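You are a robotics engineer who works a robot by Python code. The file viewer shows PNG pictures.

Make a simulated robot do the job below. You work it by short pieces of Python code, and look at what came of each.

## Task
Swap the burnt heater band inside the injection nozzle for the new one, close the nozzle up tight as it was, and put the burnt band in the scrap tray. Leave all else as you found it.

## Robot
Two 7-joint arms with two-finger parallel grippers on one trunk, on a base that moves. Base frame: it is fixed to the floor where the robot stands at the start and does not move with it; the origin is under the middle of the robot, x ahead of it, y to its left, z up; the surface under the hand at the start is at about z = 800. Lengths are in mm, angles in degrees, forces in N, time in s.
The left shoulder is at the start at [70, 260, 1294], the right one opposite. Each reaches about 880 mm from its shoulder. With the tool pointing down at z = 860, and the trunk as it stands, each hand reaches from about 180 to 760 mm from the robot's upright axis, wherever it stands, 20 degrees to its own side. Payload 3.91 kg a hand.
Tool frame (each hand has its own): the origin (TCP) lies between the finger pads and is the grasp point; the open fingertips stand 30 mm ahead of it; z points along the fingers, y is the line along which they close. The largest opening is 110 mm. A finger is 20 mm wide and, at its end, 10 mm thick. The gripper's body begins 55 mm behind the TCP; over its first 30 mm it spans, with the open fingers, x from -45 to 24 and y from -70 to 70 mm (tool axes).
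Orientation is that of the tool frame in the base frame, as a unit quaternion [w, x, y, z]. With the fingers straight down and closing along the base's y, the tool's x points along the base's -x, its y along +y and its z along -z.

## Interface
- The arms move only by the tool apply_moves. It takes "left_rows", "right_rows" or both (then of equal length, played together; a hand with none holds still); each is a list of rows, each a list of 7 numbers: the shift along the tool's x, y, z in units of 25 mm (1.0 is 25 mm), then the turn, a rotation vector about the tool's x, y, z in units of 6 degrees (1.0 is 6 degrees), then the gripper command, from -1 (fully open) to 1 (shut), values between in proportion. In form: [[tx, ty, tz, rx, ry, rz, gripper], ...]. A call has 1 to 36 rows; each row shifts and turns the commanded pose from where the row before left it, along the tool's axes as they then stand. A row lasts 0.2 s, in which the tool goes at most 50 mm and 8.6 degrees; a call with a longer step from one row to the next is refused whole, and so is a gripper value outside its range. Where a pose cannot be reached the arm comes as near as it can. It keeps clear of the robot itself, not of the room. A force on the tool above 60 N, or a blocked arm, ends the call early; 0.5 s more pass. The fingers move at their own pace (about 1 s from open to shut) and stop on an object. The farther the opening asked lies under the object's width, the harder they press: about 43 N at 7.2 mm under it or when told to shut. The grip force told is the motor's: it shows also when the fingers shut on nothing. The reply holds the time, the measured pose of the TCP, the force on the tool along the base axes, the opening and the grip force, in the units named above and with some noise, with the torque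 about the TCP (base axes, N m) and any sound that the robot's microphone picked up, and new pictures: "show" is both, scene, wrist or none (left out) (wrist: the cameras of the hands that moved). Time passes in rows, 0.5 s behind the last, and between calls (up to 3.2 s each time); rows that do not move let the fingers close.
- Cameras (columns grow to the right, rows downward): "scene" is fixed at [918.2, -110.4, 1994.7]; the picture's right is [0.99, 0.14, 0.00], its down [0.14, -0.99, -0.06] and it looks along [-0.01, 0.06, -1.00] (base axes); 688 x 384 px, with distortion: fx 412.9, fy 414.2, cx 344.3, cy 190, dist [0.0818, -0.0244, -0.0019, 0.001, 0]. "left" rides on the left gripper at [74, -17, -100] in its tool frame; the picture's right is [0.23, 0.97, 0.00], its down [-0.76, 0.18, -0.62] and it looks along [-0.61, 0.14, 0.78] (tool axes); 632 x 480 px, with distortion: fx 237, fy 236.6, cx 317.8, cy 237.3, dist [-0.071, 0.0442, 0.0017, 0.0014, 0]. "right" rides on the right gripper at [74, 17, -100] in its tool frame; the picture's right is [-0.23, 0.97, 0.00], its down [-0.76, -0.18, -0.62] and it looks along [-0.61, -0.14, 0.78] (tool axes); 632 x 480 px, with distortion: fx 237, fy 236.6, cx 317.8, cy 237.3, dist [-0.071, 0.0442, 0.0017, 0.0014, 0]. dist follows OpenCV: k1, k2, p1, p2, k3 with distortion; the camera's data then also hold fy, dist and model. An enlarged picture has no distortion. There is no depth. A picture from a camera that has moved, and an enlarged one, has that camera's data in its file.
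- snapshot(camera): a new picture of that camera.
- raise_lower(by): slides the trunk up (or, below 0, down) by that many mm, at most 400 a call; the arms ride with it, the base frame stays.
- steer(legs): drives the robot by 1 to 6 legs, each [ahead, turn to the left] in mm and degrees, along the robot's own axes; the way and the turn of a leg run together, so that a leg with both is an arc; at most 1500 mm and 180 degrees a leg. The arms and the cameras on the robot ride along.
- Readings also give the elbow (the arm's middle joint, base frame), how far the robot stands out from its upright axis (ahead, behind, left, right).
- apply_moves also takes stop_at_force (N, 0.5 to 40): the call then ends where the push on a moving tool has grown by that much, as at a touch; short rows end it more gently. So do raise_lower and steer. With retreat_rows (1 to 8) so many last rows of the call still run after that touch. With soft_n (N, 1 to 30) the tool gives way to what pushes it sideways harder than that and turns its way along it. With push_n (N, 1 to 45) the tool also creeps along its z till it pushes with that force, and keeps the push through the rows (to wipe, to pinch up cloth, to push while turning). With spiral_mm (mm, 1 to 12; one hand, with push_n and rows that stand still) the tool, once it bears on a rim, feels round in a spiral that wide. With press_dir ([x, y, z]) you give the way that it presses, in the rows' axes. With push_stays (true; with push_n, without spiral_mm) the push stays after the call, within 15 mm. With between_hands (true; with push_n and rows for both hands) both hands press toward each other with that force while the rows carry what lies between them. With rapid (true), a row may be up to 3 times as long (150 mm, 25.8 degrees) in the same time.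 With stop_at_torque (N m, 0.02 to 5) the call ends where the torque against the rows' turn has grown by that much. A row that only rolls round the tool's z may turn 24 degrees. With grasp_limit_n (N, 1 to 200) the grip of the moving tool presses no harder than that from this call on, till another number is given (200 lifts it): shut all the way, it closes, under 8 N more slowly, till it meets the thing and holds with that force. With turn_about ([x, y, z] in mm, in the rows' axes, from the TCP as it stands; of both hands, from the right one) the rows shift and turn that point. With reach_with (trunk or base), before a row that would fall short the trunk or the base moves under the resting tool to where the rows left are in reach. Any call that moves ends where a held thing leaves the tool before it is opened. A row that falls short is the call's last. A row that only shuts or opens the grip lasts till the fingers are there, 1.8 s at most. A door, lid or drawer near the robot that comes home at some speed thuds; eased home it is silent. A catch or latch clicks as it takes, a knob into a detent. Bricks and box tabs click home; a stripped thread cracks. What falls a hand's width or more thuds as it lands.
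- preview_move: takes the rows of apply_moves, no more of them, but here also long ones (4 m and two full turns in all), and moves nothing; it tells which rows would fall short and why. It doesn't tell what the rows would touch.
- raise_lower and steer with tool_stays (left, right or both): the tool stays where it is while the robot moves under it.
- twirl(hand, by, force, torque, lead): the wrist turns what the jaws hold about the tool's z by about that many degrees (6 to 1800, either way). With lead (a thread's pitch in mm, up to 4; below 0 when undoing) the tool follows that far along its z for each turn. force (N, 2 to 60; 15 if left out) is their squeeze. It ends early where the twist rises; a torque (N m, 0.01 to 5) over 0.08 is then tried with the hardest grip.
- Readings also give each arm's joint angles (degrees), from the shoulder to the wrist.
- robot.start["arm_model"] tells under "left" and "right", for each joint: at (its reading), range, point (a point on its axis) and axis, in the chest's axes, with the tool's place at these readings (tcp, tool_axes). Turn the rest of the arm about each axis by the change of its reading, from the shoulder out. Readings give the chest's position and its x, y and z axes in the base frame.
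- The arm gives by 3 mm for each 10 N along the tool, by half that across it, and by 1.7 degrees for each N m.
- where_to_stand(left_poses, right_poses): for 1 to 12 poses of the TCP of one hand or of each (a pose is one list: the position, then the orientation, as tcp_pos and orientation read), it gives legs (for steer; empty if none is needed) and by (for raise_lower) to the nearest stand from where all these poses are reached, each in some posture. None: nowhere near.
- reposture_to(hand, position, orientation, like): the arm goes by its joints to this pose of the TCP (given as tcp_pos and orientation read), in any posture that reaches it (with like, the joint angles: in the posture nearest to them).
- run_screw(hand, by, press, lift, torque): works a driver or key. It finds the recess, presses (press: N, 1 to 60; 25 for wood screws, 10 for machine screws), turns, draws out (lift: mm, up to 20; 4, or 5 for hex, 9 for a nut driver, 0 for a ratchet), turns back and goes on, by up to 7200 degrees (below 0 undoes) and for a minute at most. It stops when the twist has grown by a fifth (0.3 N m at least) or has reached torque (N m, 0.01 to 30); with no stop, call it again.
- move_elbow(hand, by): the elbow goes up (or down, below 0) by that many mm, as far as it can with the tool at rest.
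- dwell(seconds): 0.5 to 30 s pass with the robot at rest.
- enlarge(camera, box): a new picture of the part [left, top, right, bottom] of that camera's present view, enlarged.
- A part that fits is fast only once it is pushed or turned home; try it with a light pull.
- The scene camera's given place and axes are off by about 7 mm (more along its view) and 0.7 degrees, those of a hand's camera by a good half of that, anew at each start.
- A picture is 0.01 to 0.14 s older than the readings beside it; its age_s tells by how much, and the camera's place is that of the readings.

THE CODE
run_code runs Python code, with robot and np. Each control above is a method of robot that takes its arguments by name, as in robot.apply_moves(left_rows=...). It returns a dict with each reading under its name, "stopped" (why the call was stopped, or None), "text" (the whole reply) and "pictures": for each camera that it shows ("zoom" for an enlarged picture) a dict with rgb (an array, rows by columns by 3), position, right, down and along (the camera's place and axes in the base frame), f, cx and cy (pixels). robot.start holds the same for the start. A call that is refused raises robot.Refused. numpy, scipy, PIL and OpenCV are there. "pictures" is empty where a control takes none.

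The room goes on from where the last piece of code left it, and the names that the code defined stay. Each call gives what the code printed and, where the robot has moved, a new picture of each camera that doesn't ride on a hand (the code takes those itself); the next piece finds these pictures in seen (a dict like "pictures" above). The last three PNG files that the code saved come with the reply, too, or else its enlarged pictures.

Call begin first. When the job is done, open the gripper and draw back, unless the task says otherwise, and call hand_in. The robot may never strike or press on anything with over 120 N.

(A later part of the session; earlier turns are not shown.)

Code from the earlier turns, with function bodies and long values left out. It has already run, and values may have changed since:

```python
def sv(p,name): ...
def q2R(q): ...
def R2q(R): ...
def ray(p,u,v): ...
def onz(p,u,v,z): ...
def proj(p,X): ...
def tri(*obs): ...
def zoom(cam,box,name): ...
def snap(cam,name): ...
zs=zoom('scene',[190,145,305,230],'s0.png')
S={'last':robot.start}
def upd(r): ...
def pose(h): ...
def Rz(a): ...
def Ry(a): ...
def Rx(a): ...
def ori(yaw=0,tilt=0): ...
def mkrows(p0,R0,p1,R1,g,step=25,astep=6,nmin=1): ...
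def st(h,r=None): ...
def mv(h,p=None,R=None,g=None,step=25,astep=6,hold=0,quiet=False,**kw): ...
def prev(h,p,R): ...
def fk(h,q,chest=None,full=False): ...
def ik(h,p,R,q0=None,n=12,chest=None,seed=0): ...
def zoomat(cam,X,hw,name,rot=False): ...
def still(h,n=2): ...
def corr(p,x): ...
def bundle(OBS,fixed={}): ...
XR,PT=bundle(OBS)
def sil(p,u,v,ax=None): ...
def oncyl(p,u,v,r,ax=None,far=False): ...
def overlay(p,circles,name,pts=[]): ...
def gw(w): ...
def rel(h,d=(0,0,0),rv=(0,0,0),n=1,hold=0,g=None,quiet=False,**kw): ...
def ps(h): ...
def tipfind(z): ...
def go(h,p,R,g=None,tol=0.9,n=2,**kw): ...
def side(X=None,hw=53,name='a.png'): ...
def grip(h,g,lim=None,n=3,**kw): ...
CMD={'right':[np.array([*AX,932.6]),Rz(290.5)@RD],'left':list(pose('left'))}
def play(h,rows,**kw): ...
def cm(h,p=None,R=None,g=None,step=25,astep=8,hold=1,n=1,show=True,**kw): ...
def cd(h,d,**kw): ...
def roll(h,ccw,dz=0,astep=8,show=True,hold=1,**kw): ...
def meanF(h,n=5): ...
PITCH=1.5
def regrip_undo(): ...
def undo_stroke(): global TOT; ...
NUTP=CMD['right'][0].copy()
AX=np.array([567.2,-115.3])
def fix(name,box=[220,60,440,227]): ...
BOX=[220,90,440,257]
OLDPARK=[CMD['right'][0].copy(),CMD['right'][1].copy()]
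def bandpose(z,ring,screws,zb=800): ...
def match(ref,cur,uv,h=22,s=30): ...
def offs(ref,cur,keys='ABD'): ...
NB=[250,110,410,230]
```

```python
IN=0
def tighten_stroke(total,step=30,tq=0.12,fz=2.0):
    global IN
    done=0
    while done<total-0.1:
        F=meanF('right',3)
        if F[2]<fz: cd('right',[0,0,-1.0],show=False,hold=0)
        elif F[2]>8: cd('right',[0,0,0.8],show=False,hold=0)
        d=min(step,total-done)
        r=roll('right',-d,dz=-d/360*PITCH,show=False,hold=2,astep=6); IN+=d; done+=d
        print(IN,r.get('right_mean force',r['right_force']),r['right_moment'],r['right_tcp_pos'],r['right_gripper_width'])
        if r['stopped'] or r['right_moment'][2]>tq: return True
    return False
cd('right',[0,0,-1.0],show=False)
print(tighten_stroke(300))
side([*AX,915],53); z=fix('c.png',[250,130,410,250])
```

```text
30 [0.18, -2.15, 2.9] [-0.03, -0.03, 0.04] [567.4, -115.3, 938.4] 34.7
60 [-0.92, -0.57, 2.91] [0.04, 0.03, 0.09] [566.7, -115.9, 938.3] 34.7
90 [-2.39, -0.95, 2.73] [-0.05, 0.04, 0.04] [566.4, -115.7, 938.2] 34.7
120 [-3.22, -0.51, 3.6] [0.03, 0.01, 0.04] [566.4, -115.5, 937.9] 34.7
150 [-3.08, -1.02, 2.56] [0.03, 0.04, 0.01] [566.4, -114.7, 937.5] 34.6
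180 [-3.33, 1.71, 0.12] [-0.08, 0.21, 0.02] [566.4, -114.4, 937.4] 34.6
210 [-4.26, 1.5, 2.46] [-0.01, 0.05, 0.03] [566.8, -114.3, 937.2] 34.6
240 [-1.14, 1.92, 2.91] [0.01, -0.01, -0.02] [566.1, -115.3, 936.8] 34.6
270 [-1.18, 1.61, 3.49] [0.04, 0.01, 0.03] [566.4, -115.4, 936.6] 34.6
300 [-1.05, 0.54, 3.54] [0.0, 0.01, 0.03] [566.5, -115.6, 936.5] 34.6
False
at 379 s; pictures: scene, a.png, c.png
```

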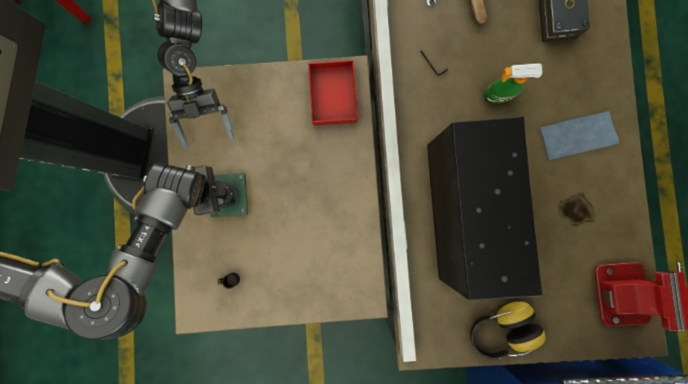

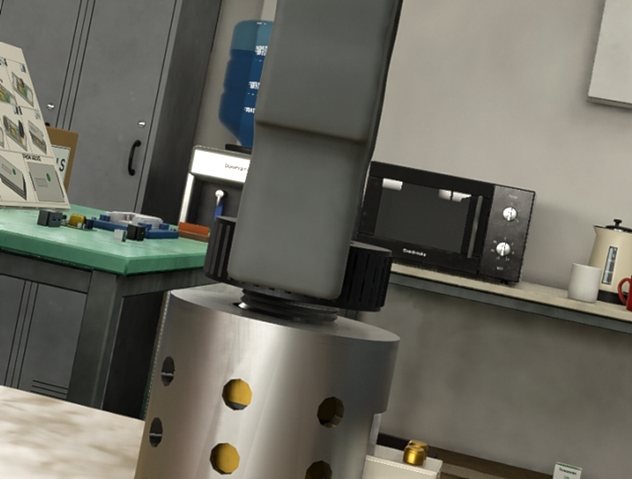

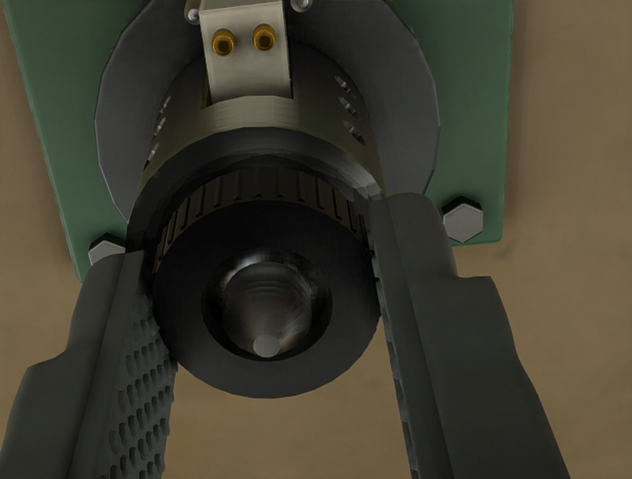

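```python
cd('right',[-0.3,0,2.4],show=False); F=meanF('right'); print('pull',F,pose('right')[0])
def regrip_in(back=300):
    grip('right',gw(48),n=2)
    roll('right',back,astep=20)
    grip('right',1,25,n=2)
if F[2]<-2:
    cd('right',[0,0,-1.2],show=False)
    for k in range(3):
        regrip_in()
        t=tighten_stroke(300,step=60,fz=-1.0)
        if t: break
side([*AX,915],53); z=fix('c.png',[250,130,410,250])
```

```text
pull [ 0.92  3.02 -1.58] [ 566.5 -115.7  936.5]
at 381 s; pictures: scene, a.png, c.png
```

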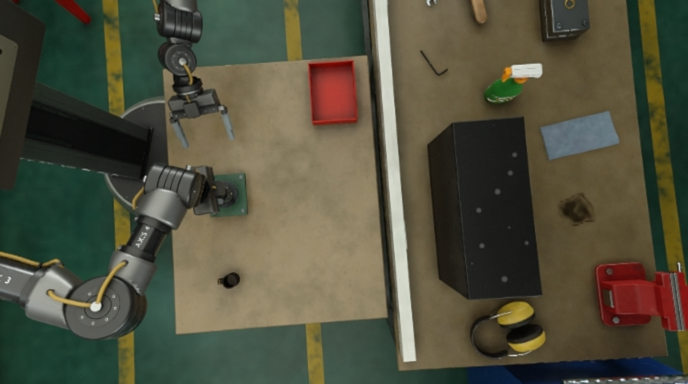

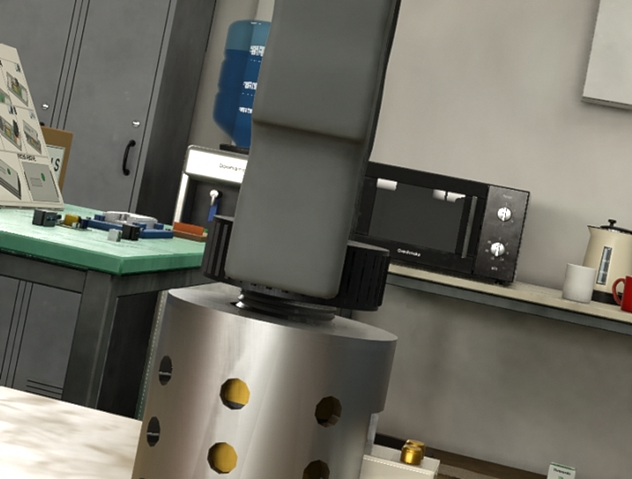

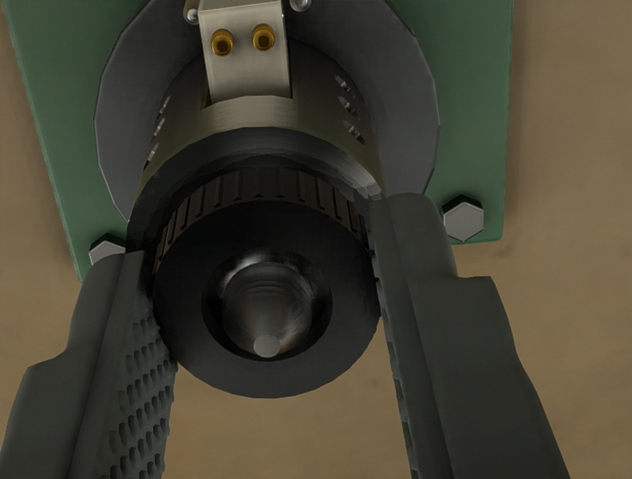

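```python
cd('right',[0,0,1.2],show=False); F=meanF('right'); print('pull',F,pose('right')[0])
if F[2]<-3:
    cd('right',[0,0.2,-1.8],show=False)
    for k in range(3):
        regrip_in()
        t=tighten_stroke(300,step=60,fz=-1.0)
        if t: break
side([*AX,915],53); z=fix('c.png',[250,130,410,250])
```

```text
pull [ 1.15  3.92 -6.67] [ 566.5 -115.7  936.5]
384.0 [566.2, -115.8, 937.2] [0.002, 0.0] yaw 19.6 F [-0.5, -0.9, -0.6] M [-0.03, -0.02, -0.01] w 47.7 0.1 [100.1, -0.7, 1307.8] 
387.6 [566.4, -115.6, 936.7] [0.003, -0.003] yaw -40.1 F [0.5, -1.0, 0.2] M [0.0, -0.02, 0.0] w 47.7 0.1 [100.3, -0.7, 1307.5] 
389.3 [565.7, -115.5, 936.5] [0.003, -0.003] yaw -40.1 F [-1.0, 0.3, -0.2] M [-0.02, 0.01, 0.03] w 34.4 25.4 [100.2, -0.7, 1307.5] 
360 [-1.8, 1.05, 0.0] [0.01, -0.04, 0.02] [567.3, -115.1, 936.4] 34.4
420 [0.87, 1.1, -0.49] [0.06, -0.02, 0.03] [567.4, -115.3, 936.2] 34.4
480 [4.2, 0.67, -0.34] [0.0, -0.08, 0.04] [567.1, -115.5, 936.1] 34.4
540 [2.11, 0.25, -0.33] [0.0, -0.02, -0.01] [567.2, -115.5, 936.0] 34.6
600 [1.93, 1.11, 0.03] [-0.05, -0.05, 0.02] [567.0, -115.5, 935.9] 34.5
407.8 [567.2, -115.4, 936.5] [-0.002, -0.0] yaw 19.6 F [-0.5, -1.6, 0.0] M [-0.02, -0.02, 0.01] w 48.3 0.1 [98.7, -0.8, 1310.0] 
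411.3 [566.9, -115.1, 936.4] [0.002, -0.001] yaw -40.2 F [0.2, 0.1, 0.4] M [-0.01, 0.01, -0.03] w 48.3 0.0 [99.1, 0.2, 1312.7] 
412.6 [567.1, -115.3, 936.2] [0.002, -0.001] yaw -40.1 F [-0.9, 0.4, -0.7] M [-0.01, 0.0, 0.0] w 34.0 24.0 [98.8, -0.3, 1312.7] 
660 [-1.29, 2.11, -0.39] [0.0, -0.02, 0.03] [567.3, -115.2, 936.0] 34.0
720 [1.32, 0.03, -0.31] [0.01, -0.01, 0.01] [567.2, -115.1, 936.4] 34.0
780 [-0.7, -0.02, 0.03] [0.04, -0.08, -0.02] [567.3, -115.3, 936.2] 34.0
840 [-2.13, 0.01, -0.45] [-0.02, -0.04, 0.0] [567.1, -115.4, 935.9] 34.0
900 [-1.38, 0.81, -0.1] [0.03, 0.0, -0.03] [567.4, -115.7, 934.5] 34.0
430.5 [567.5, -114.5, 936.9] [-0.0, 0.002] yaw 19.8 F [0.3, -0.3, 0.3] M [0.03, 0.01, 0.0] w 48.1 0.0 [99.2, -0.5, 1315.7] 
434.2 [567.4, -114.6, 936.8] [0.001, -0.004] yaw -40.0 F [-0.1, 0.6, 0.3] M [-0.01, -0.04, 0.01] w 48.1 0.0 [98.3, 0.6, 1320.0] 
435.4 [567.0, -114.1, 936.6] [-0.001, -0.004] yaw -40.3 F [-0.4, 0.3, 0.6] M [0.04, 0.03, -0.01] w 34.5 25.0 [98.2, 1.0, 1320.0] 
960 [-0.83, 2.43, -0.38] [-0.03, -0.06, -0.01] [567.3, -114.0, 936.4] 34.5
1020 [2.12, 0.96, -0.13] [0.0, -0.07, 0.03] [567.7, -114.3, 936.2] 34.5
1080 [2.78, -2.06, 0.06] [0.0, -0.04, 0.01] [567.2, -115.1, 935.6] 34.4
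1140 [-0.45, -2.36, 0.04] [-0.05, 0.03, 0.05] [566.8, -115.2, 935.4] 34.4
1200 [-1.55, 0.35, -0.02] [0.09, 0.04, -0.06] [567.6, -115.3, 935.4] 34.4
at 452 s; pictures: scene, a.png, c.png
```

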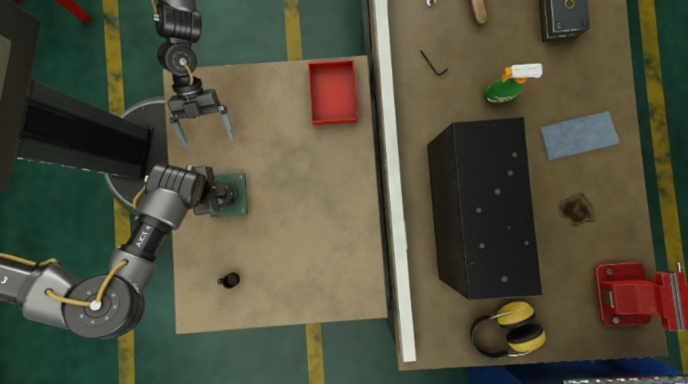

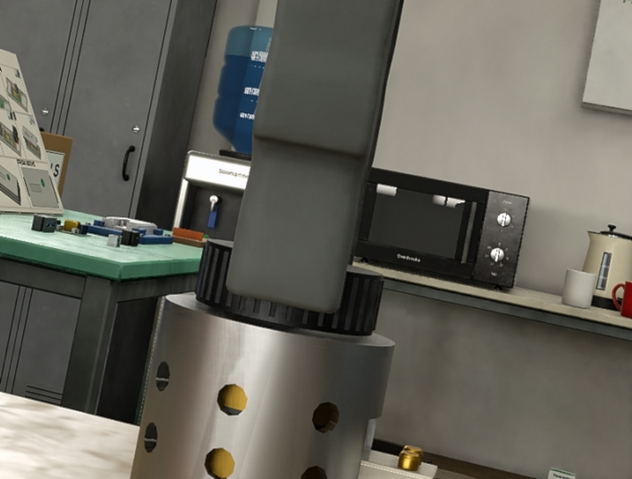

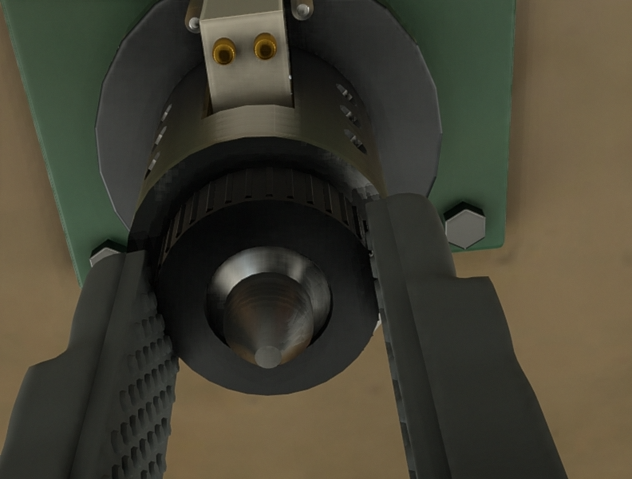

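```python
grip('right',gw(48),n=2)
roll('right',300,astep=20)
CMD['right'][0][2]=pose('right')[0][2]
cm('right',[*CMD['right'][0][:2],933.6])
grip('right',1,200,n=2)
t=tighten_stroke(180,step=20,fz=-1.0,tq=0.1)
if not t: t=tighten_stroke(105,step=5,fz=-1.5,tq=0.1)
print(t)
side([*AX,915],53); z=fix('c.png',[250,130,410,250])
```

```text
452.4 [566.4, -115.4, 936.3] [0.0, 0.0] yaw 19.6 F [0.5, -0.8, 0.1] M [-0.05, 0.01, 0.03] w 48.0 0.0 [99.0, 0.5, 1322.7] 
456.1 [566.6, -115.3, 936.6] [0.003, -0.003] yaw -40.2 F [0.9, -0.3, -0.5] M [0.0, -0.01, 0.01] w 48.0 0.1 [98.9, 0.3, 1325.2] 
456.7 [566.7, -115.7, 933.7] [0.001, -0.003] yaw -40.2 F [0.8, 0.4, -0.6] M [0.0, 0.0, -0.02] w 48.0 0.0 [98.9, 0.3, 1325.3] 
      meas-cmd [-0.71 -0.7   0.1 ] [-0.11  0.04  0.25]
457.6 [567.2, -115.2, 933.6] [0.003, -0.003] yaw -40.2 F [-1.0, -0.2, -0.1] M [-0.01, 0.04, -0.02] w 34.1 42.9 [98.7, 0.3, 1325.3] 
1220 [-1.29, 1.82, -0.17] [-0.01, -0.01, 0.02] [566.9, -115.6, 933.4] 34.1
1240 [-1.16, 2.01, 0.2] [0.01, 0.02, 0.02] [567.1, -115.6, 933.3] 34.1
1260 [-1.27, 2.73, -0.15] [0.02, -0.02, 0.06] [567.2, -115.6, 933.2] 34.1
1280 [0.91, 3.3, 0.14] [0.03, -0.06, 0.06] [567.3, -115.6, 933.2] 34.1
1300 [1.73, 1.25, 0.23] [-0.15, -0.02, 0.07] [568.2, -114.1, 932.4] 34.1
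1320 [1.96, 0.4, 0.29] [0.23, 0.01, -0.03] [568.3, -114.2, 932.3] 34.1
1340 [3.34, 0.34, 0.23] [-0.23, -0.1, 0.07] [568.4, -114.4, 932.2] 34.1
1360 [2.95, 0.05, 0.36] [0.12, 0.02, 0.04] [568.4, -114.5, 932.1] 34.1
1380 [2.84, 0.1, -0.39] [-0.03, 0.05, 0.06] [567.6, -116.4, 932.3] 34.1
1385 [0.11, 0.19, 0.11] [0.0, 0.06, 0.02] [567.6, -116.4, 932.2] 34.1
1390 [-1.91, 0.09, -0.41] [0.0, 0.0, 0.0] [567.6, -116.4, 932.2] 34.1
1395 [-1.97, 0.38, -0.38] [-0.03, -0.12, 0.02] [567.6, -116.5, 932.2] 34.1
1400 [-2.14, 0.37, -0.64] [0.0, 0.06, 0.04] [567.5, -116.5, 932.2] 34.1
1405 [-1.0, 0.34, -0.44] [0.0, 0.26, -0.02] [567.5, -116.6, 932.2] 34.1
1410 [0.94, 0.51, -0.26] [0.02, 0.09, -0.01] [567.4, -116.6, 932.2] 34.1
1415 [2.1, 0.92, 0.31] [0.0, -0.04, 0.05] [567.4, -116.6, 932.1] 34.1
1420 [2.16, 0.54, -0.05] [0.03, -0.11, 0.07] [567.3, -116.6, 932.1] 34.1
1425 [1.65, 0.42, -0.21] [-0.03, 0.08, -0.05] [567.3, -116.6, 932.1] 34.1
1430 [1.36, 0.82, 0.19] [0.06, -0.16, 0.11] [567.3, -116.6, 932.1] 34.1
True
at 492 s; pictures: scene, a.png, c.png
```

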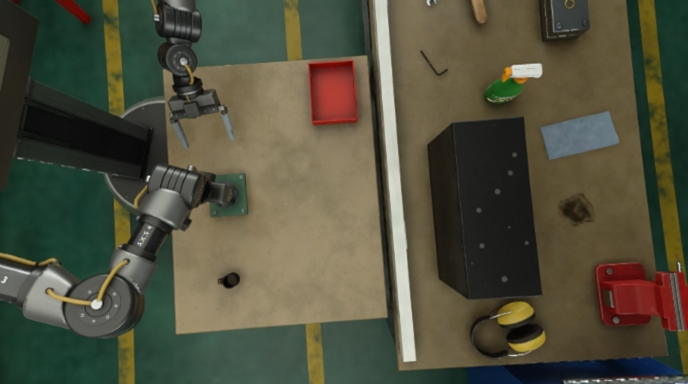

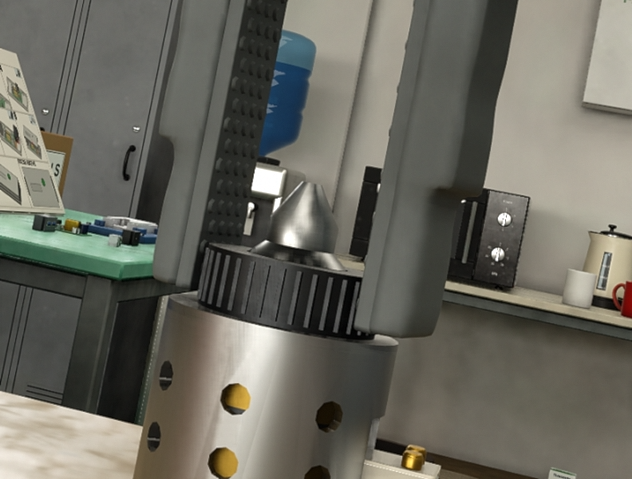

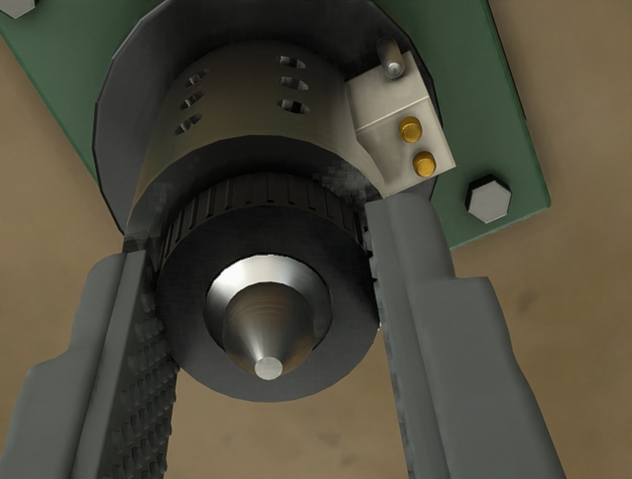

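```python
def tq(n=3):
    return float(np.mean([still('right',1)['right_moment'][2] for i in range(n)]))
for i in range(28):
    r=roll('right',-2,show=False,hold=0); IN+=2
    m=r['right_moment'][2]; t=tq(2); t=(2*t+m)/3
    print(IN,round(t,3),m,S['last']['right_force'],'yaw %.1f'%np.degrees(np.arctan2(-pose('right')[1][0,1],pose('right')[1][1,1])))
    if t>0.19: break
side([*AX,915],53);
```

```text
1432 0.143 0.11 [0.2, 1.4, 0.5] yaw 87.7
1434 0.087 0.12 [2.1, -0.4, -0.4] yaw 86.0
1436 0.167 0.17 [2.7, 1.4, 0.6] yaw 84.2
1438 0.14 0.2 [1.8, 0.9, 0.0] yaw 81.8
1440 0.153 0.2 [2.3, 0.3, -0.6] yaw 80.0
1442 0.233 0.26 [2.4, 1.0, 0.0] yaw 78.2
at 498 s; pictures: scene, a.png
```

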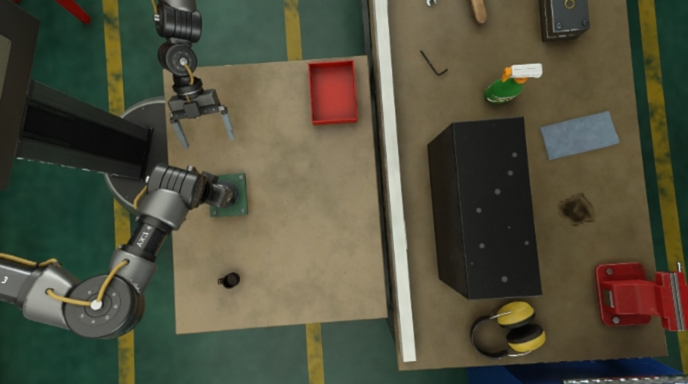

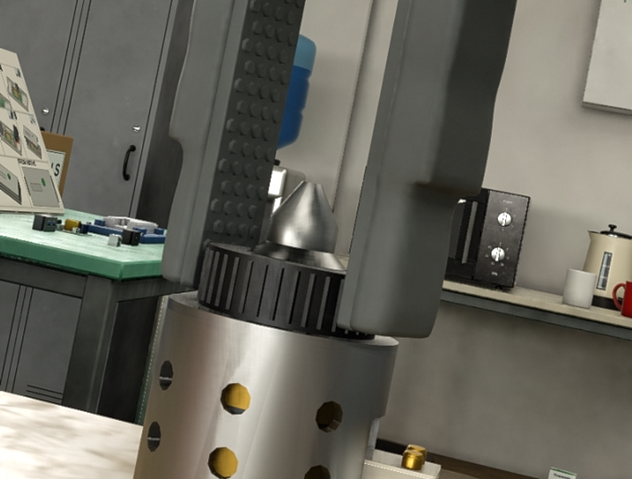

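```python
for i in range(6):
    r=roll('right',-1,show=False,hold=0); IN+=1
    m=r['right_moment'][2]; t=tq(3); t=(3*t+m)/4
    print(IN,round(t,3),m,S['last']['right_force'],'yaw %.1f'%np.degrees(np.arctan2(-pose('right')[1][0,1],pose('right')[1][1,1])))
    if t>0.3: break
side([*AX,915],53);
```

```text
1443 0.205 0.23 [2.2, 1.2, -0.3] yaw 77.1
1444 0.237 0.29 [3.1, 0.5, 0.4] yaw 76.4
1445 0.228 0.26 [2.3, 0.9, -0.2] yaw 75.1
1446 0.24 0.29 [2.9, -2.4, -0.7] yaw 74.1
1447 0.215 0.28 [2.7, -2.0, 0.1] yaw 73.2
1448 0.24 0.28 [2.8, -0.3, 0.6] yaw 72.3
at 506 s; pictures: scene, a.png
```

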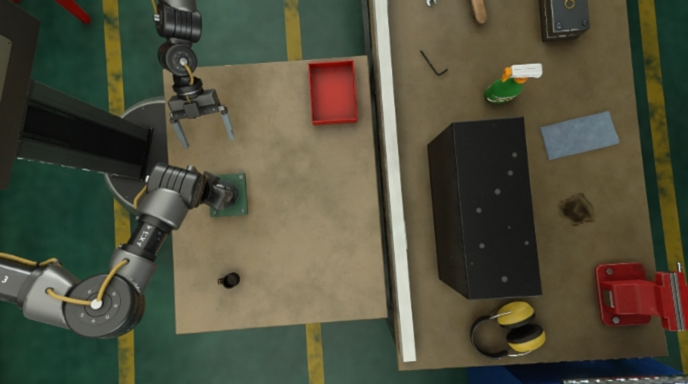

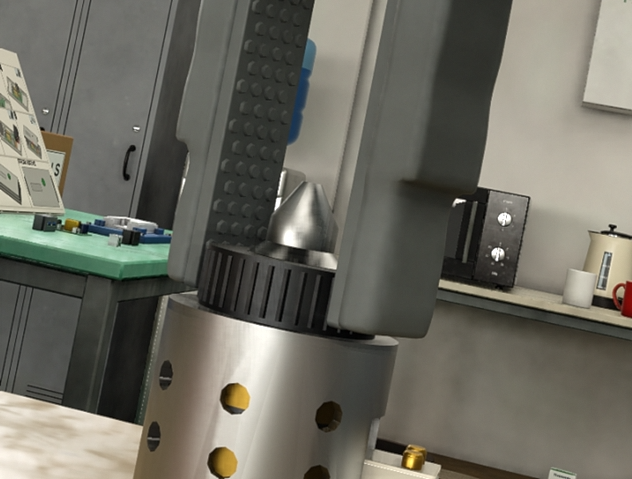

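```python
def yw(): return np.degrees(np.arctan2(-pose('right')[1][0,1],pose('right')[1][1,1]))
y0=yw()
for d in [0.6]*8+[2]*10:
    r=roll('right',d,show=False,hold=1); IN-=d
    print(round(IN,1),'%.1f'%(yw()-y0),r['right_moment'][2])
```

```text
1447.4 -0.2 0.07
1446.8 0.0 -0.24
1446.2 0.6 -0.26
1445.6 1.1 -0.22
1445.0 1.8 -0.24
1444.4 2.3 -0.26
1443.8 3.0 -0.24
1443.2 3.7 -0.26
1441.2 5.9 -0.25
1439.2 7.8 -0.23
1437.2 9.8 -0.19
1435.2 12.2 -0.15
1433.2 13.8 -0.12
1431.2 15.9 -0.12
1429.2 17.8 -0.09
1427.2 20.1 -0.13
1425.2 22.0 -0.09
1423.2 24.0 -0.06
at 516 s; pictures: scene
```

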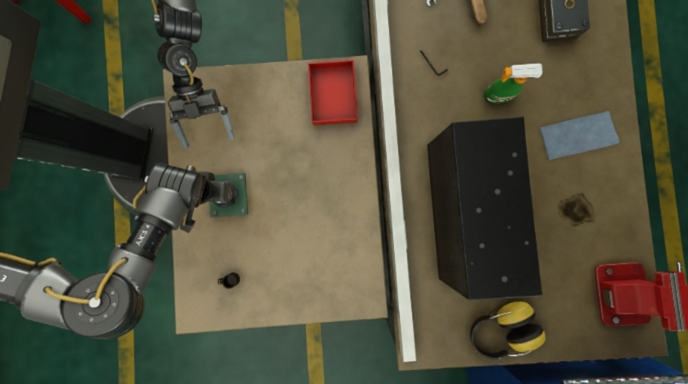

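```python
for d in [6,6,4,3,2,2,1.8]:
    r=roll('right',-d,show=False,hold=0); IN+=d
    print(round(IN,1),'%.1f'%(yw()-y0),r['right_moment'][2])
    if r['right_moment'][2]>0.4: break
grip('right',gw(56),n=2)
cd('right',[0,0,55],step=12)
side([*AX,885],70); zoomat('right',[*AX,880],70,'c.png');
```

```text
1429.2 18.6 0.08
1435.2 12.6 0.17
1439.2 8.7 0.25
1442.2 5.8 0.26
1444.2 3.7 0.25
1446.2 1.7 0.32
1448.0 0.0 0.29
520.9 [566.2, -115.4, 932.3] [0.001, -0.002] yaw 71.9 F [0.1, 0.9, -0.6] M [0.04, 0.02, 0.0] w 55.9 0.1 [98.3, -0.6, 1328.6] 
522.6 [567.1, -115.1, 986.4] [0.0, 0.0] yaw 71.8 F [-1.0, 0.9, -0.9] M [0.0, 0.0, 0.0] w 55.9 0.1 [100.1, 0.5, 1323.0] 
      meas-cmd [-0.31 -0.1  -0.24] [0.04 0.11 0.26]
at 523 s; pictures: scene, a.png, c.png
```

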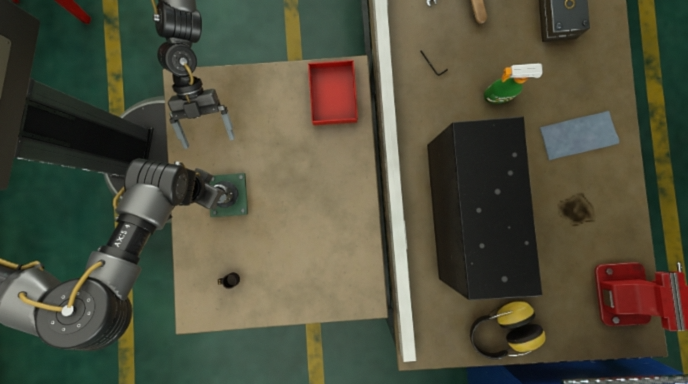

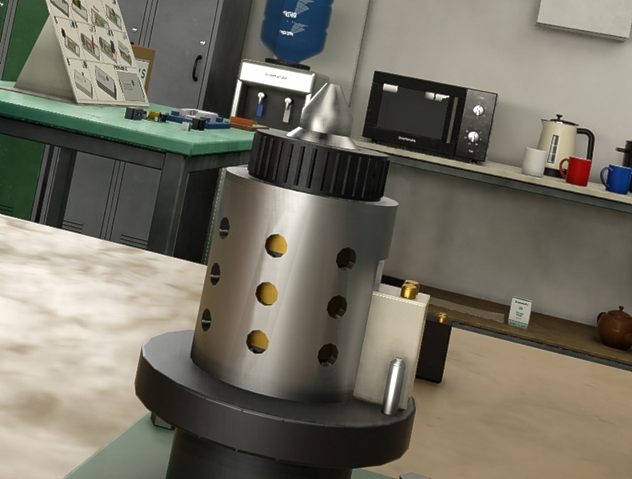

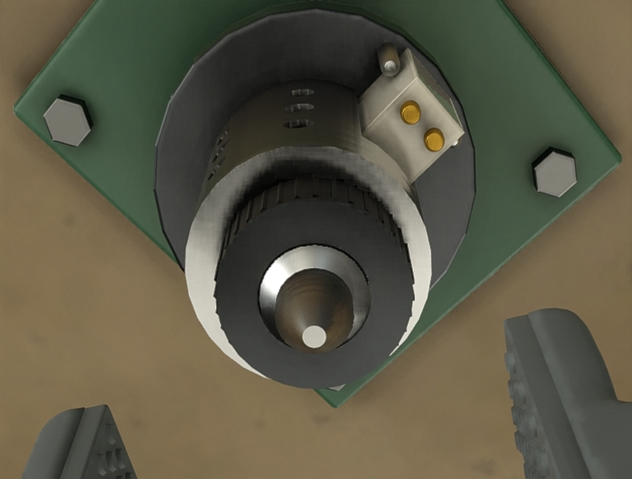

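```python
cm('right',[*OLDPARK[0][:2],985],ori(40,0),g=gw(58))
cm('right',[*OLDPARK[0][:2],895])
cm('right',[*OLDPARK[0][:2],848.8],step=8,stop_at_force=5)
fix('b.png',BOX)
grip('right',1,20,n=2)
cd('right',[0,0,20],step=6,show=False); cd('right',[0,0,120]); print(meanF('right'))
CMD['left']=list(pose('left'))
cm('left',[560,130,1020],ori(-60,20))
Lt=zoomat('left',[830,240,815],70,'c.png',True); Lt['rot']=True
St=zoom('scene',[290,45,375,135],'a.png')
for p in [[830,240,860],[830,240,920],[690,40,850]]:
  for yaw,tilt in [(-90,0),(-45,0),(-130,0)]:
    o=ik('left',np.array(p,float),ori(yaw,tilt),q0=[80,10,-115,60,-63,0,160+yaw],n=1)
    print(p,yaw,[(round(x[0]),x[1].round(0)) for x in o])
print(robot.where_to_stand(right_poses=[[830,240,860,*R2q(ori(90,0))],[830,240,950,*R2q(ori(90,0))]])['text'])
```

```text
525.3 [620.2, -349.3, 984.1] [-0.002, -0.005] yaw 40.5 F [0.4, 0.0, 0.1] M [0.01, 0.01, -0.04] w 58.1 0.1 [99.2, 0.1, 1316.0] 
      meas-cmd [ 0.1 -0.1 -0.9] [-0.29  0.14  0.5 ]
527.1 [620.1, -347.0, 895.3] [0.0, -0.006] yaw 40.5 F [0.2, 0.0, -1.1] M [-0.04, -0.01, 0.0] w 58.1 0.0 [98.5, -0.8, 1310.3] 
      meas-cmd [0.  2.2 0.3] [-0.36 -0.01  0.5 ]
530.0 [621.1, -349.3, 849.2] [0.0, -0.006] yaw 40.5 F [0.2, -0.2, -0.2] M [-0.03, -0.04, 0.01] w 58.1 0.1 [98.8, 0.6, 1304.2] 
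      meas-cmd [ 1.  -0.1  0.4] [-0.36 -0.01  0.5 ]
531.8 [621.1, -349.0, 848.8] [-0.002, -0.005] yaw 40.5 F [-1.1, -0.5, 0.6] M [0.02, -0.01, -0.05] w 38.9 16.4 [98.6, 0.5, 1304.2] 
534.6 [621.6, -349.8, 989.3] [-0.002, -0.005] yaw 40.5 F [-0.4, 0.8, -1.4] M [-0.05, -0.04, -0.02] w 38.9 16.5 [100.2, -1.5, 1294.2] 
      meas-cmd [ 1.5 -0.6  0.5] [-0.29  0.14  0.5 ]
[-0.2   0.08 -0.33]
537.2 [559.4, 130.6, 1021.1] [0.174, -0.298] yaw -59.8 F [-1.4, -0.1, 0.0] M [-0.01, -0.04, -0.01] w 110.2 0.1 [99.3, -1.0, 1303.7] 
      meas-cmd [-0.6  0.6  1.1] [-0.12 -0.11  0.21]
[830, 240, 860] -90 []
[830, 240, 860] -45 []
[830, 240, 860] -130 []
[830, 240, 920] -90 []
[830, 240, 920] -45 []
[830, 240, 920] -130 []
[690, 40, 850] -90 [(16, array([  77.,   -7., -113.,   44.,  -66.,    6.,   55.]))]
[690, 40, 850] -45 [(16, array([  76.,   -7., -111.,   44.,  -67.,    4.,   99.]))]
[690, 40, 850] -130 [(16, array([  77.,   -7., -113.,   44.,  -66.,    6.,   15.]))]
legs: [[0.0, 74.1], [546.0, 0.0], [0.0, -74.1]]
by: -100.0
at 537 s; pictures: scene, b.png, c.png, a.png
```

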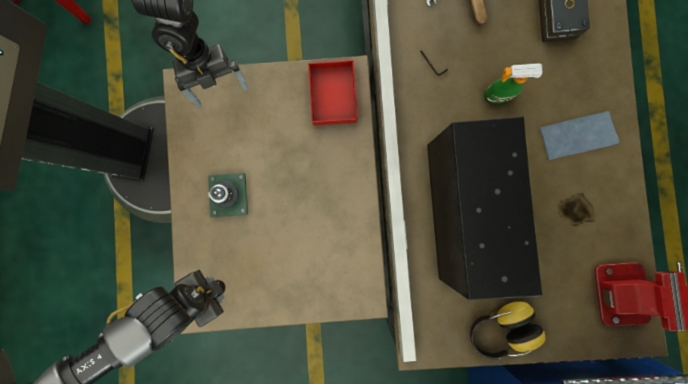

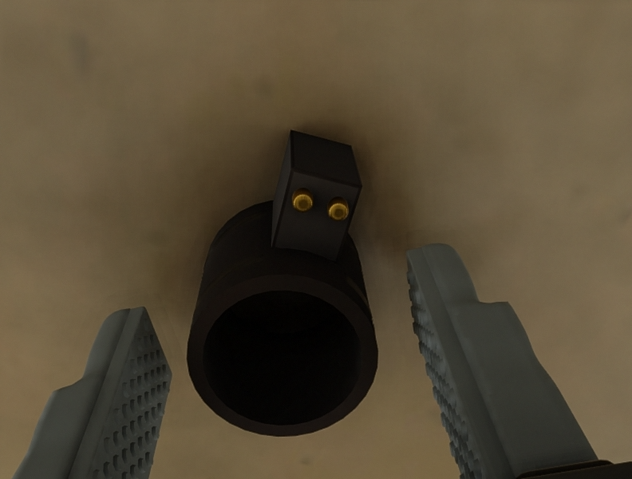

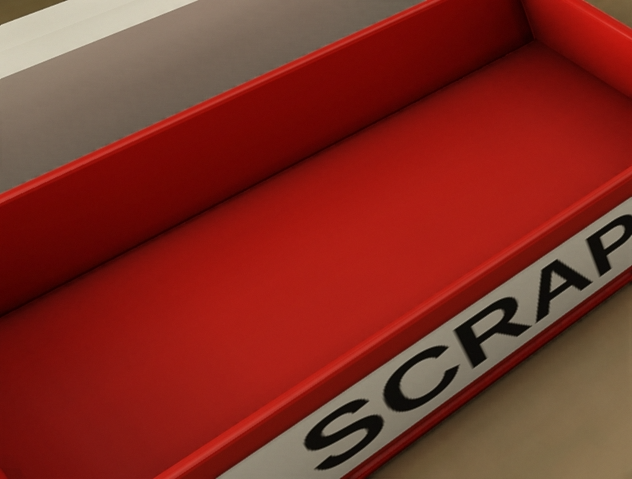

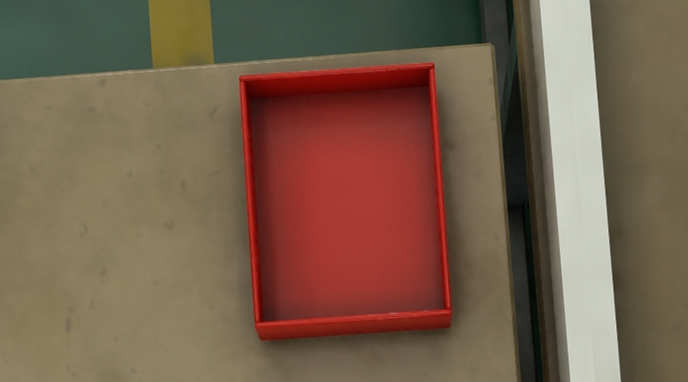

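```python
Lw=zoomat('left',[830,230,820],130,'c.png',True); Lw['rot']=True
print('scene err at tip',onz(zs,198,214,927), 'bolt C',onz(zs,312,144,817),PT['C'])
for uv in [(241,78),(433,65),(450,311),(257,323)]: print(onz(St,*uv,845))
for ch in [[98,0,1300],[98,0,1180],[98,0,1100]]:
 for p in [[800,220,855],[800,220,920],[660,20,850]]:
  for yaw,tilt in [(-78,0),(-20,0),(-20,15),(-168,-15)]:
    o=ik('left',np.array(p,float),ori(yaw,tilt),q0=[80,10,-115,50,-63,0,145+yaw],n=1,chest=ch)
    print(ch[2],p,yaw,tilt,[(round(x[0]),x[1].round(0)) for x in o])
```

```text
scene err at tip [580.59 -98.28 927.  ] bolt C [610.05 -42.75 817.  ] [595.33 -61.41 817.96]
[756.34 299.2  845.  ]
[879.93 326.03 845.  ]
[914.29 165.49 845.  ]
[791.03 139.53 845.  ]
1300 [800, 220, 855] -78 0 []
1300 [800, 220, 855] -20 0 []
1300 [800, 220, 855] -20 15 [(25, array([ 71.,  13., -87.,  36., -59.,  -9.,  89.]))]
1300 [800, 220, 855] -168 -15 [(21, array([ 68.,  10., -72.,  33., -63., -29., -68.]))]
1300 [800, 220, 920] -78 0 [(0, array([  84.,   -3., -147.,   23.,  -52.,   47.,   58.]))]
1300 [800, 220, 920] -20 0 [(0, array([  84.,   -3., -147.,   23.,  -52.,   47.,  116.]))]
1300 [800, 220, 920] -20 15 [(22, array([ 80.,  17., -98.,  50., -62.,  -4., 102.]))]
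1300 [800, 220, 920] -168 -15 [(21, array([  83.,   13., -104.,   49.,  -63.,   -7.,  -41.]))]
1300 [660, 20, 850] -78 0 [(17, array([  78.,   -6., -112.,   54.,  -66.,    2.,   75.]))]
1300 [660, 20, 850] -20 0 [(15, array([  76.,   -6., -107.,   53.,  -69.,   -2.,  130.]))]
1300 [660, 20, 850] -20 15 [(18, array([ 69.,   5., -95.,  72., -66., -28., 131.]))]
1300 [660, 20, 850] -168 -15 [(17, array([  76.,   -3., -109.,   68.,  -67.,  -21.,   -7.]))]
1180 [800, 220, 855] -78 0 [(5, array([  92.,   -0., -142.,   32.,  -58.,   43.,   56.]))]
1180 [800, 220, 855] -20 0 [(6, array([  92.,   -0., -141.,   31.,  -59.,   43.,  113.]))]
1180 [800, 220, 855] -20 15 [(21, array([  88.,   19., -104.,   57.,  -63.,    1.,  110.]))]
1180 [800, 220, 855] -168 -15 [(20, array([  91.,   14., -111.,   56.,  -64.,   -0.,  -33.]))]
1180 [800, 220, 920] -78 0 [(6, array([  99.,    1., -141.,   37.,  -63.,   45.,   55.]))]
1180 [800, 220, 920] -20 0 [(7, array([  99.,    1., -140.,   36.,  -64.,   45.,  111.]))]
1180 [800, 220, 920] -20 15 [(20, array([  97.,   20., -110.,   62.,  -64.,    8.,  115.]))]
1180 [800, 220, 920] -168 -15 [(19, array([ 100.,   15., -117.,   62.,  -65.,    7.,  -28.]))]
1180 [660, 20, 850] -78 0 [(19, array([  96.,   -4., -118.,   72.,  -64.,   14.,   90.]))]
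1180 [660, 20, 850] -20 0 [(16, array([  94.,   -3., -114.,   71.,  -68.,   12.,  145.]))]
1180 [660, 20, 850] -20 15 [(18, array([  91.,    5., -107.,   87.,  -66.,  -12.,  152.]))]
1180 [660, 20, 850] -168 -15 [(19, array([  97.,   -3., -117.,   84.,  -65.,   -5.,   10.]))]
1100 [800, 220, 855] -78 0 [(6, array([ 101.,    1., -141.,   38.,  -63.,   46.,   55.]))]
1100 [800, 220, 855] -20 0 [(7, array([ 101.,    1., -140.,   37.,  -64.,   46.,  112.]))]
1100 [800, 220, 855] -20 15 [(20, array([  99.,   19., -111.,   63.,  -64.,    9.,  116.]))]
1100 [800, 220, 855] -168 -15 [(19, array([ 102.,   14., -118.,   62.,  -65.,    8.,  -28.]))]
1100 [800, 220, 920] -78 0 [(0, array([ 108.,    0., -147.,   40.,  -62.,   54.,   57.]))]
1100 [800, 220, 920] -20 0 [(1, array([ 108.,   -0., -146.,   39.,  -63.,   54.,  113.]))]
1100 [800, 220, 920] -20 15 [(19, array([ 107.,   18., -115.,   64.,  -65.,   17.,  119.]))]
1100 [800, 220, 920] -168 -15 [(18, array([ 110.,   13., -122.,   63.,  -66.,   16.,  -26.]))]
1100 [660, 20, 850] -78 0 [(20, array([ 107.,   -3., -119.,   77.,  -64.,   23.,   94.]))]
1100 [660, 20, 850] -20 0 [(16, array([ 105.,   -3., -116.,   76.,  -68.,   21.,  150.]))]
1100 [660, 20, 850] -20 15 [(14, array([ 103.,    5., -109.,   92.,  -66.,   -2.,  158.]))]
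1100 [660, 20, 850] -168 -15 [(19, array([ 108.,   -3., -118.,   89.,  -65.,    4.,   14.]))]
at 537 s; pictures: c.png
```

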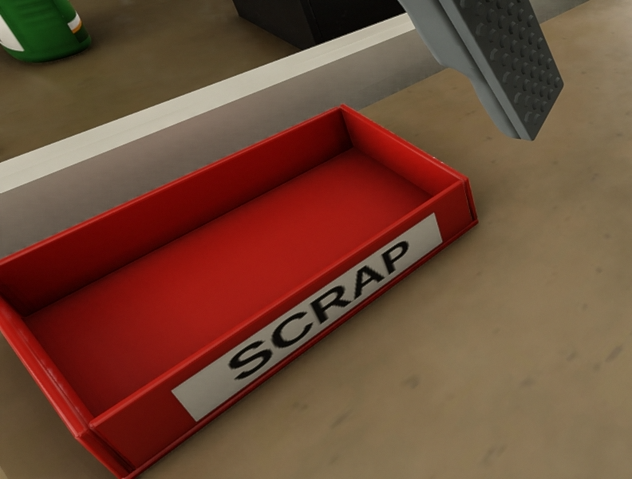

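```python
cm('left',[520,200,1030],ori(-30,18))
cm('right',[690,-200,1000],ori(110,0))
prev('right',[665,0,1000],ori(180,0))
cm('right',[665,0,1000],ori(180,0))
cm('right',[665,0,862])
r=cd('right',[0,0,-20],step=2,stop_at_force=4); print(meanF('right'))
fix('c.png',BOX);
```

```text
538.7 [520.7, 200.3, 1029.0] [0.271, -0.156] yaw -30.0 F [-0.1, -0.2, -0.5] M [0.02, 0.01, -0.03] w 110.2 0.0 [99.6, -0.7, 1303.7] 
      meas-cmd [ 0.7  0.3 -1. ] [-0.11 -0.19 -0.04]
541.2 [689.3, -200.4, 999.3] [0.006, -0.002] yaw 110.2 F [0.4, -0.1, -0.1] M [-0.03, -0.01, 0.02] w 38.9 16.8 [99.1, -1.1, 1303.7] 
      meas-cmd [-0.7 -0.4 -0.7] [-0.1  -0.35  0.2 ]
every row is in reach
543.7 [664.3, -0.8, 1000.3] [0.0, 0.0] yaw -179.5 F [-0.3, 0.2, -0.7] M [0.0, 0.02, 0.0] w 38.9 16.8 [99.5, -1.1, 1303.7] 
      meas-cmd [-0.7 -0.8  0.3] [-0.    0.    0.46]
545.3 [664.3, -0.2, 862.8] [0.0, -0.002] yaw -179.7 F [-0.9, -0.7, -0.6] M [0.04, 0.03, -0.01] w 38.9 15.9 [99.0, -0.8, 1294.0] 
      meas-cmd [-0.7 -0.2  0.8] [-0.11  0.    0.34]
   >> stopped in row 8 (right hand): the force on the tool changed by as much as was asked; the commanded pose now lies on the row's line, as far along as the tool got
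547.5 [663.0, 0.7, 850.3] [0.0, -0.002] yaw -179.7 F [0.3, -0.2, -0.3] M [0.01, -0.04, -0.01] w 38.9 16.4 [100.0, 0.1, 1295.9] stopped in row 8 (right hand): the force on the tool changed by as much as was asked; the commanded pose now lies on the row's line, as far along as the tool got
      meas-cmd [0. 0. 0.] [0. 0. 0.]
[-0.17 -0.25  0.55]
at 549 s; pictures: scene, c.png
```

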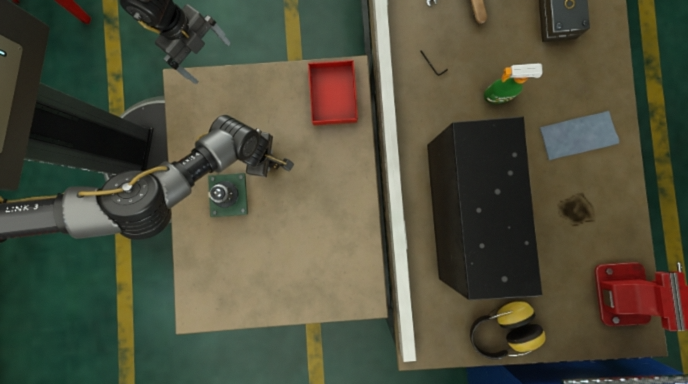

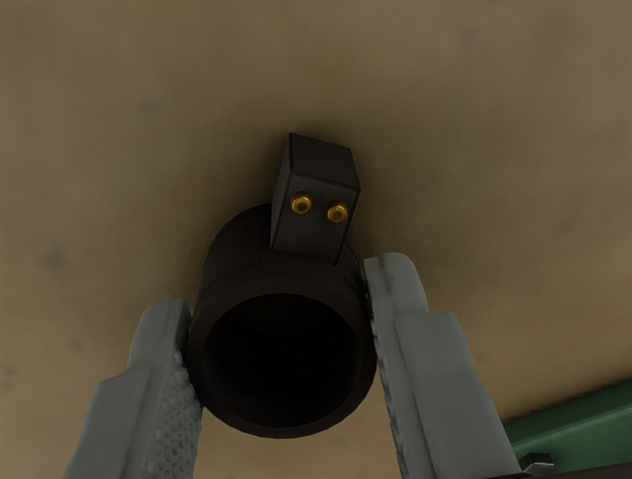

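```python
grip('right',gw(60),n=2)
cd('right',[0,0,165])
cm('right',[520,-330,1030],ori(100,0),g=-1)
RL=ori(-22,18); BC=np.array([664.3,-0.2,828]); TL=BC-17*RL[:,2]
cm('left',TL+[0,0,130],RL,g=gw(66))
cm('left',TL+[0,0,50])
zoomat('left',BC,100,'b.png')
cm('left',TL,step=8,stop_at_force=5)
zoomat('left',BC,100,'c.png');
```

```text
549.6 [663.1, 1.0, 850.1] [0.0, -0.002] yaw -179.7 F [0.9, 0.2, 0.2] M [0.01, -0.02, 0.01] w 59.8 0.1 [100.1, 0.1, 1295.9] 
551.7 [664.3, -0.4, 1014.0] [0.0, -0.002] yaw -179.7 F [0.0, 0.0, -0.3] M [-0.04, -0.01, 0.01] w 59.8 0.1 [98.6, -0.4, 1305.2] 
      meas-cmd [ 1.3 -1.1 -1.3] [0. 0. 0.]
555.3 [520.4, -328.6, 1028.1] [-0.002, 0.004] yaw 99.7 F [0.4, 0.3, -0.2] M [-0.02, 0.02, -0.01] w 109.4 0.1 [99.3, 1.7, 1299.4] 
      meas-cmd [ 0.4  1.4 -1.9] [ 0.24  0.1  -0.34]
558.0 [658.4, 2.1, 976.3] [0.291, -0.119] yaw -22.1 F [-0.2, 0.6, 0.2] M [-0.01, 0.02, 0.0] w 66.1 0.0 [98.4, 0.6, 1297.6] 
      meas-cmd [-1.03  0.33  2.13] [-0.17 -0.26 -0.08]
559.3 [659.4, -0.8, 895.7] [0.291, -0.117] yaw -22.1 F [0.4, -0.6, 0.5] M [0.05, 0.0, 0.01] w 66.1 0.0 [99.9, 0.0, 1293.4] 
      meas-cmd [-0.03 -2.57  1.53] [-0.06 -0.28 -0.07]
561.7 [661.0, 2.8, 844.5] [0.291, -0.117] yaw -22.1 F [0.8, 0.8, 0.0] M [0.01, 0.03, 0.02] w 66.1 0.1 [100.3, 0.0, 1293.4] 
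      meas-cmd [1.57 1.03 0.33] [-0.06 -0.28 -0.07]
at 562 s; pictures: scene, b.png, c.png
```

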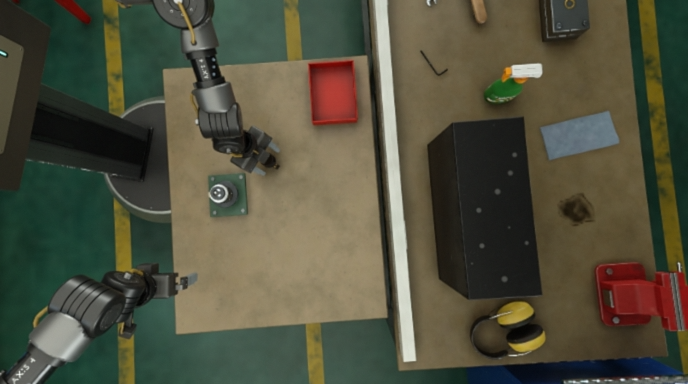

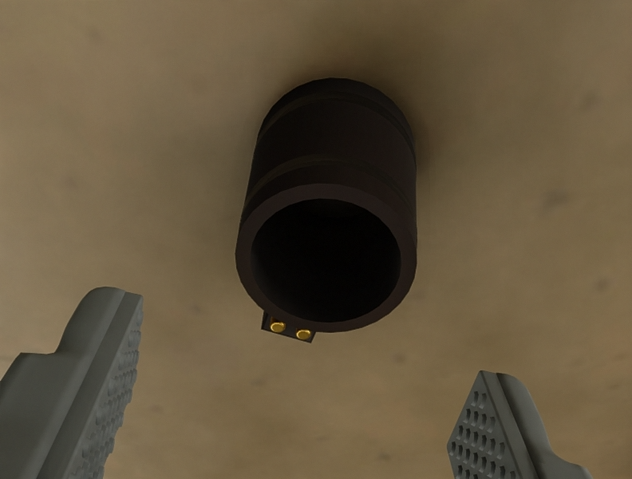

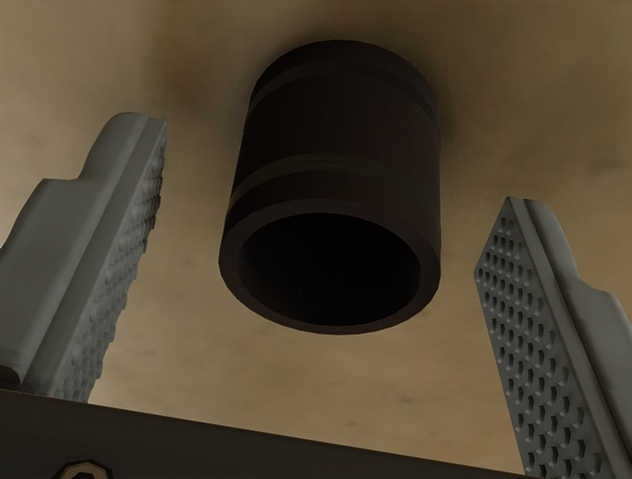

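```python
grip('left',1,20,n=2)
cd('left',[0,0,20],step=6,show=False); cd('left',[0,0,70]); print(meanF('left'))
RL2=ori(0,18)
prev('left',[805,212,925],RL2)
cm('left',[805,212,925],RL2)
snap('left','c.png'); zoom('scene',[270,35,385,145],'b.png');
```

```text
564.0 [659.8, 1.0, 844.8] [0.288, -0.115] yaw -22.2 F [0.0, 0.9, 0.4] M [-0.03, 0.02, -0.04] w 38.7 21.3 [100.3, 0.0, 1293.4] 
566.2 [658.7, 2.7, 934.7] [0.288, -0.115] yaw -22.2 F [0.1, -0.6, -1.1] M [0.03, 0.02, -0.01] w 38.9 21.1 [99.0, -0.8, 1296.0] 
      meas-cmd [-0.73  0.93  0.53] [ 0.11 -0.08 -0.17]
[ 0.05 -0.09 -0.89]
every row is in reach
570.2 [804.9, 212.9, 926.2] [0.31, 0.0] yaw 0.1 F [0.5, 0.9, -0.8] M [0.04, 0.01, 0.04] w 38.9 20.7 [98.8, -0.7, 1296.5] 
      meas-cmd [-0.1  0.9  1.2] [-0.02 -0.06  0.11]
at 570 s; pictures: scene, c.png, b.png
```

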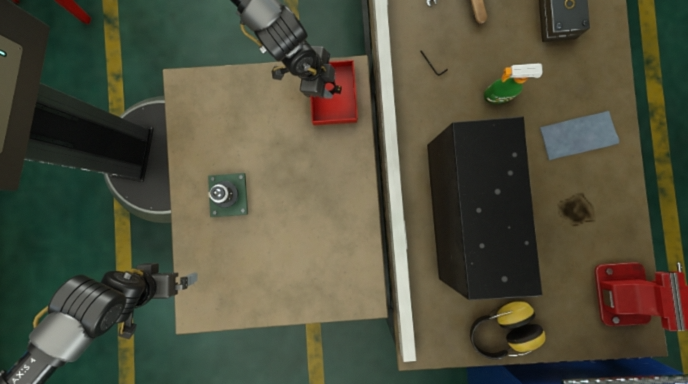

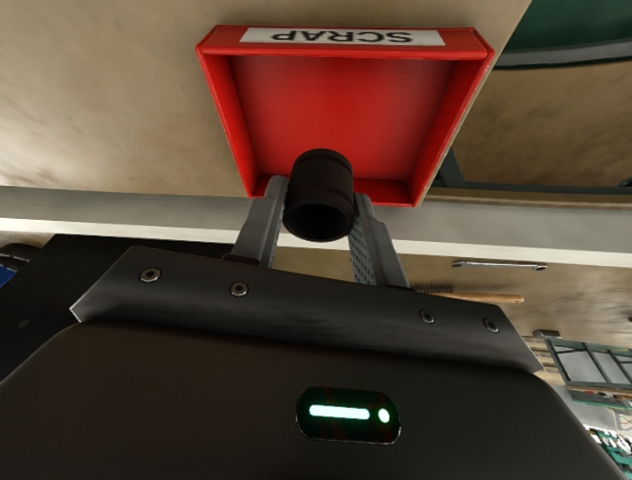

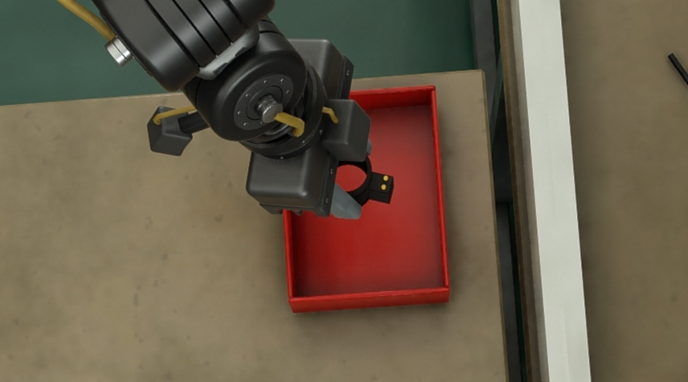

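```python
prev('left',[805,212,842],RL2)
r=cm('left',[805,212,862],step=8,stop_at_force=4)
if not r['stopped']: r=cm('left',[805,212,840],step=2,stop_at_force=4)
print(meanF('left'))
snap('left','c.png');
```

```text
every row is in reach
573.3 [805.7, 211.5, 862.3] [0.31, 0.002] yaw 0.1 F [-0.2, -1.1, -1.4] M [0.0, 0.04, 0.01] w 38.9 20.5 [99.3, 0.3, 1291.1] 
      meas-cmd [ 0.7 -0.5  0.3] [ 0.1  -0.06  0.13]
   >> stopped in row 10 (left hand): the force on the tool changed by as much as was asked; the commanded pose now lies on the row's line, as far along as the tool got
575.8 [805.7, 211.4, 849.4] [0.31, 0.0] yaw 0.1 F [0.1, -0.1, 0.6] M [-0.02, 0.0, -0.01] w 38.9 20.5 [99.1, 0.2, 1291.0] stopped in row 10 (left hand): the force on the tool changed by as much as was asked; the commanded pose now lies on the row's line, as far along as the tool got
      meas-cmd [0. 0. 0.] [0. 0. 0.]
[-0.01 -0.39  0.59]
at 577 s; pictures: scene, c.png
```

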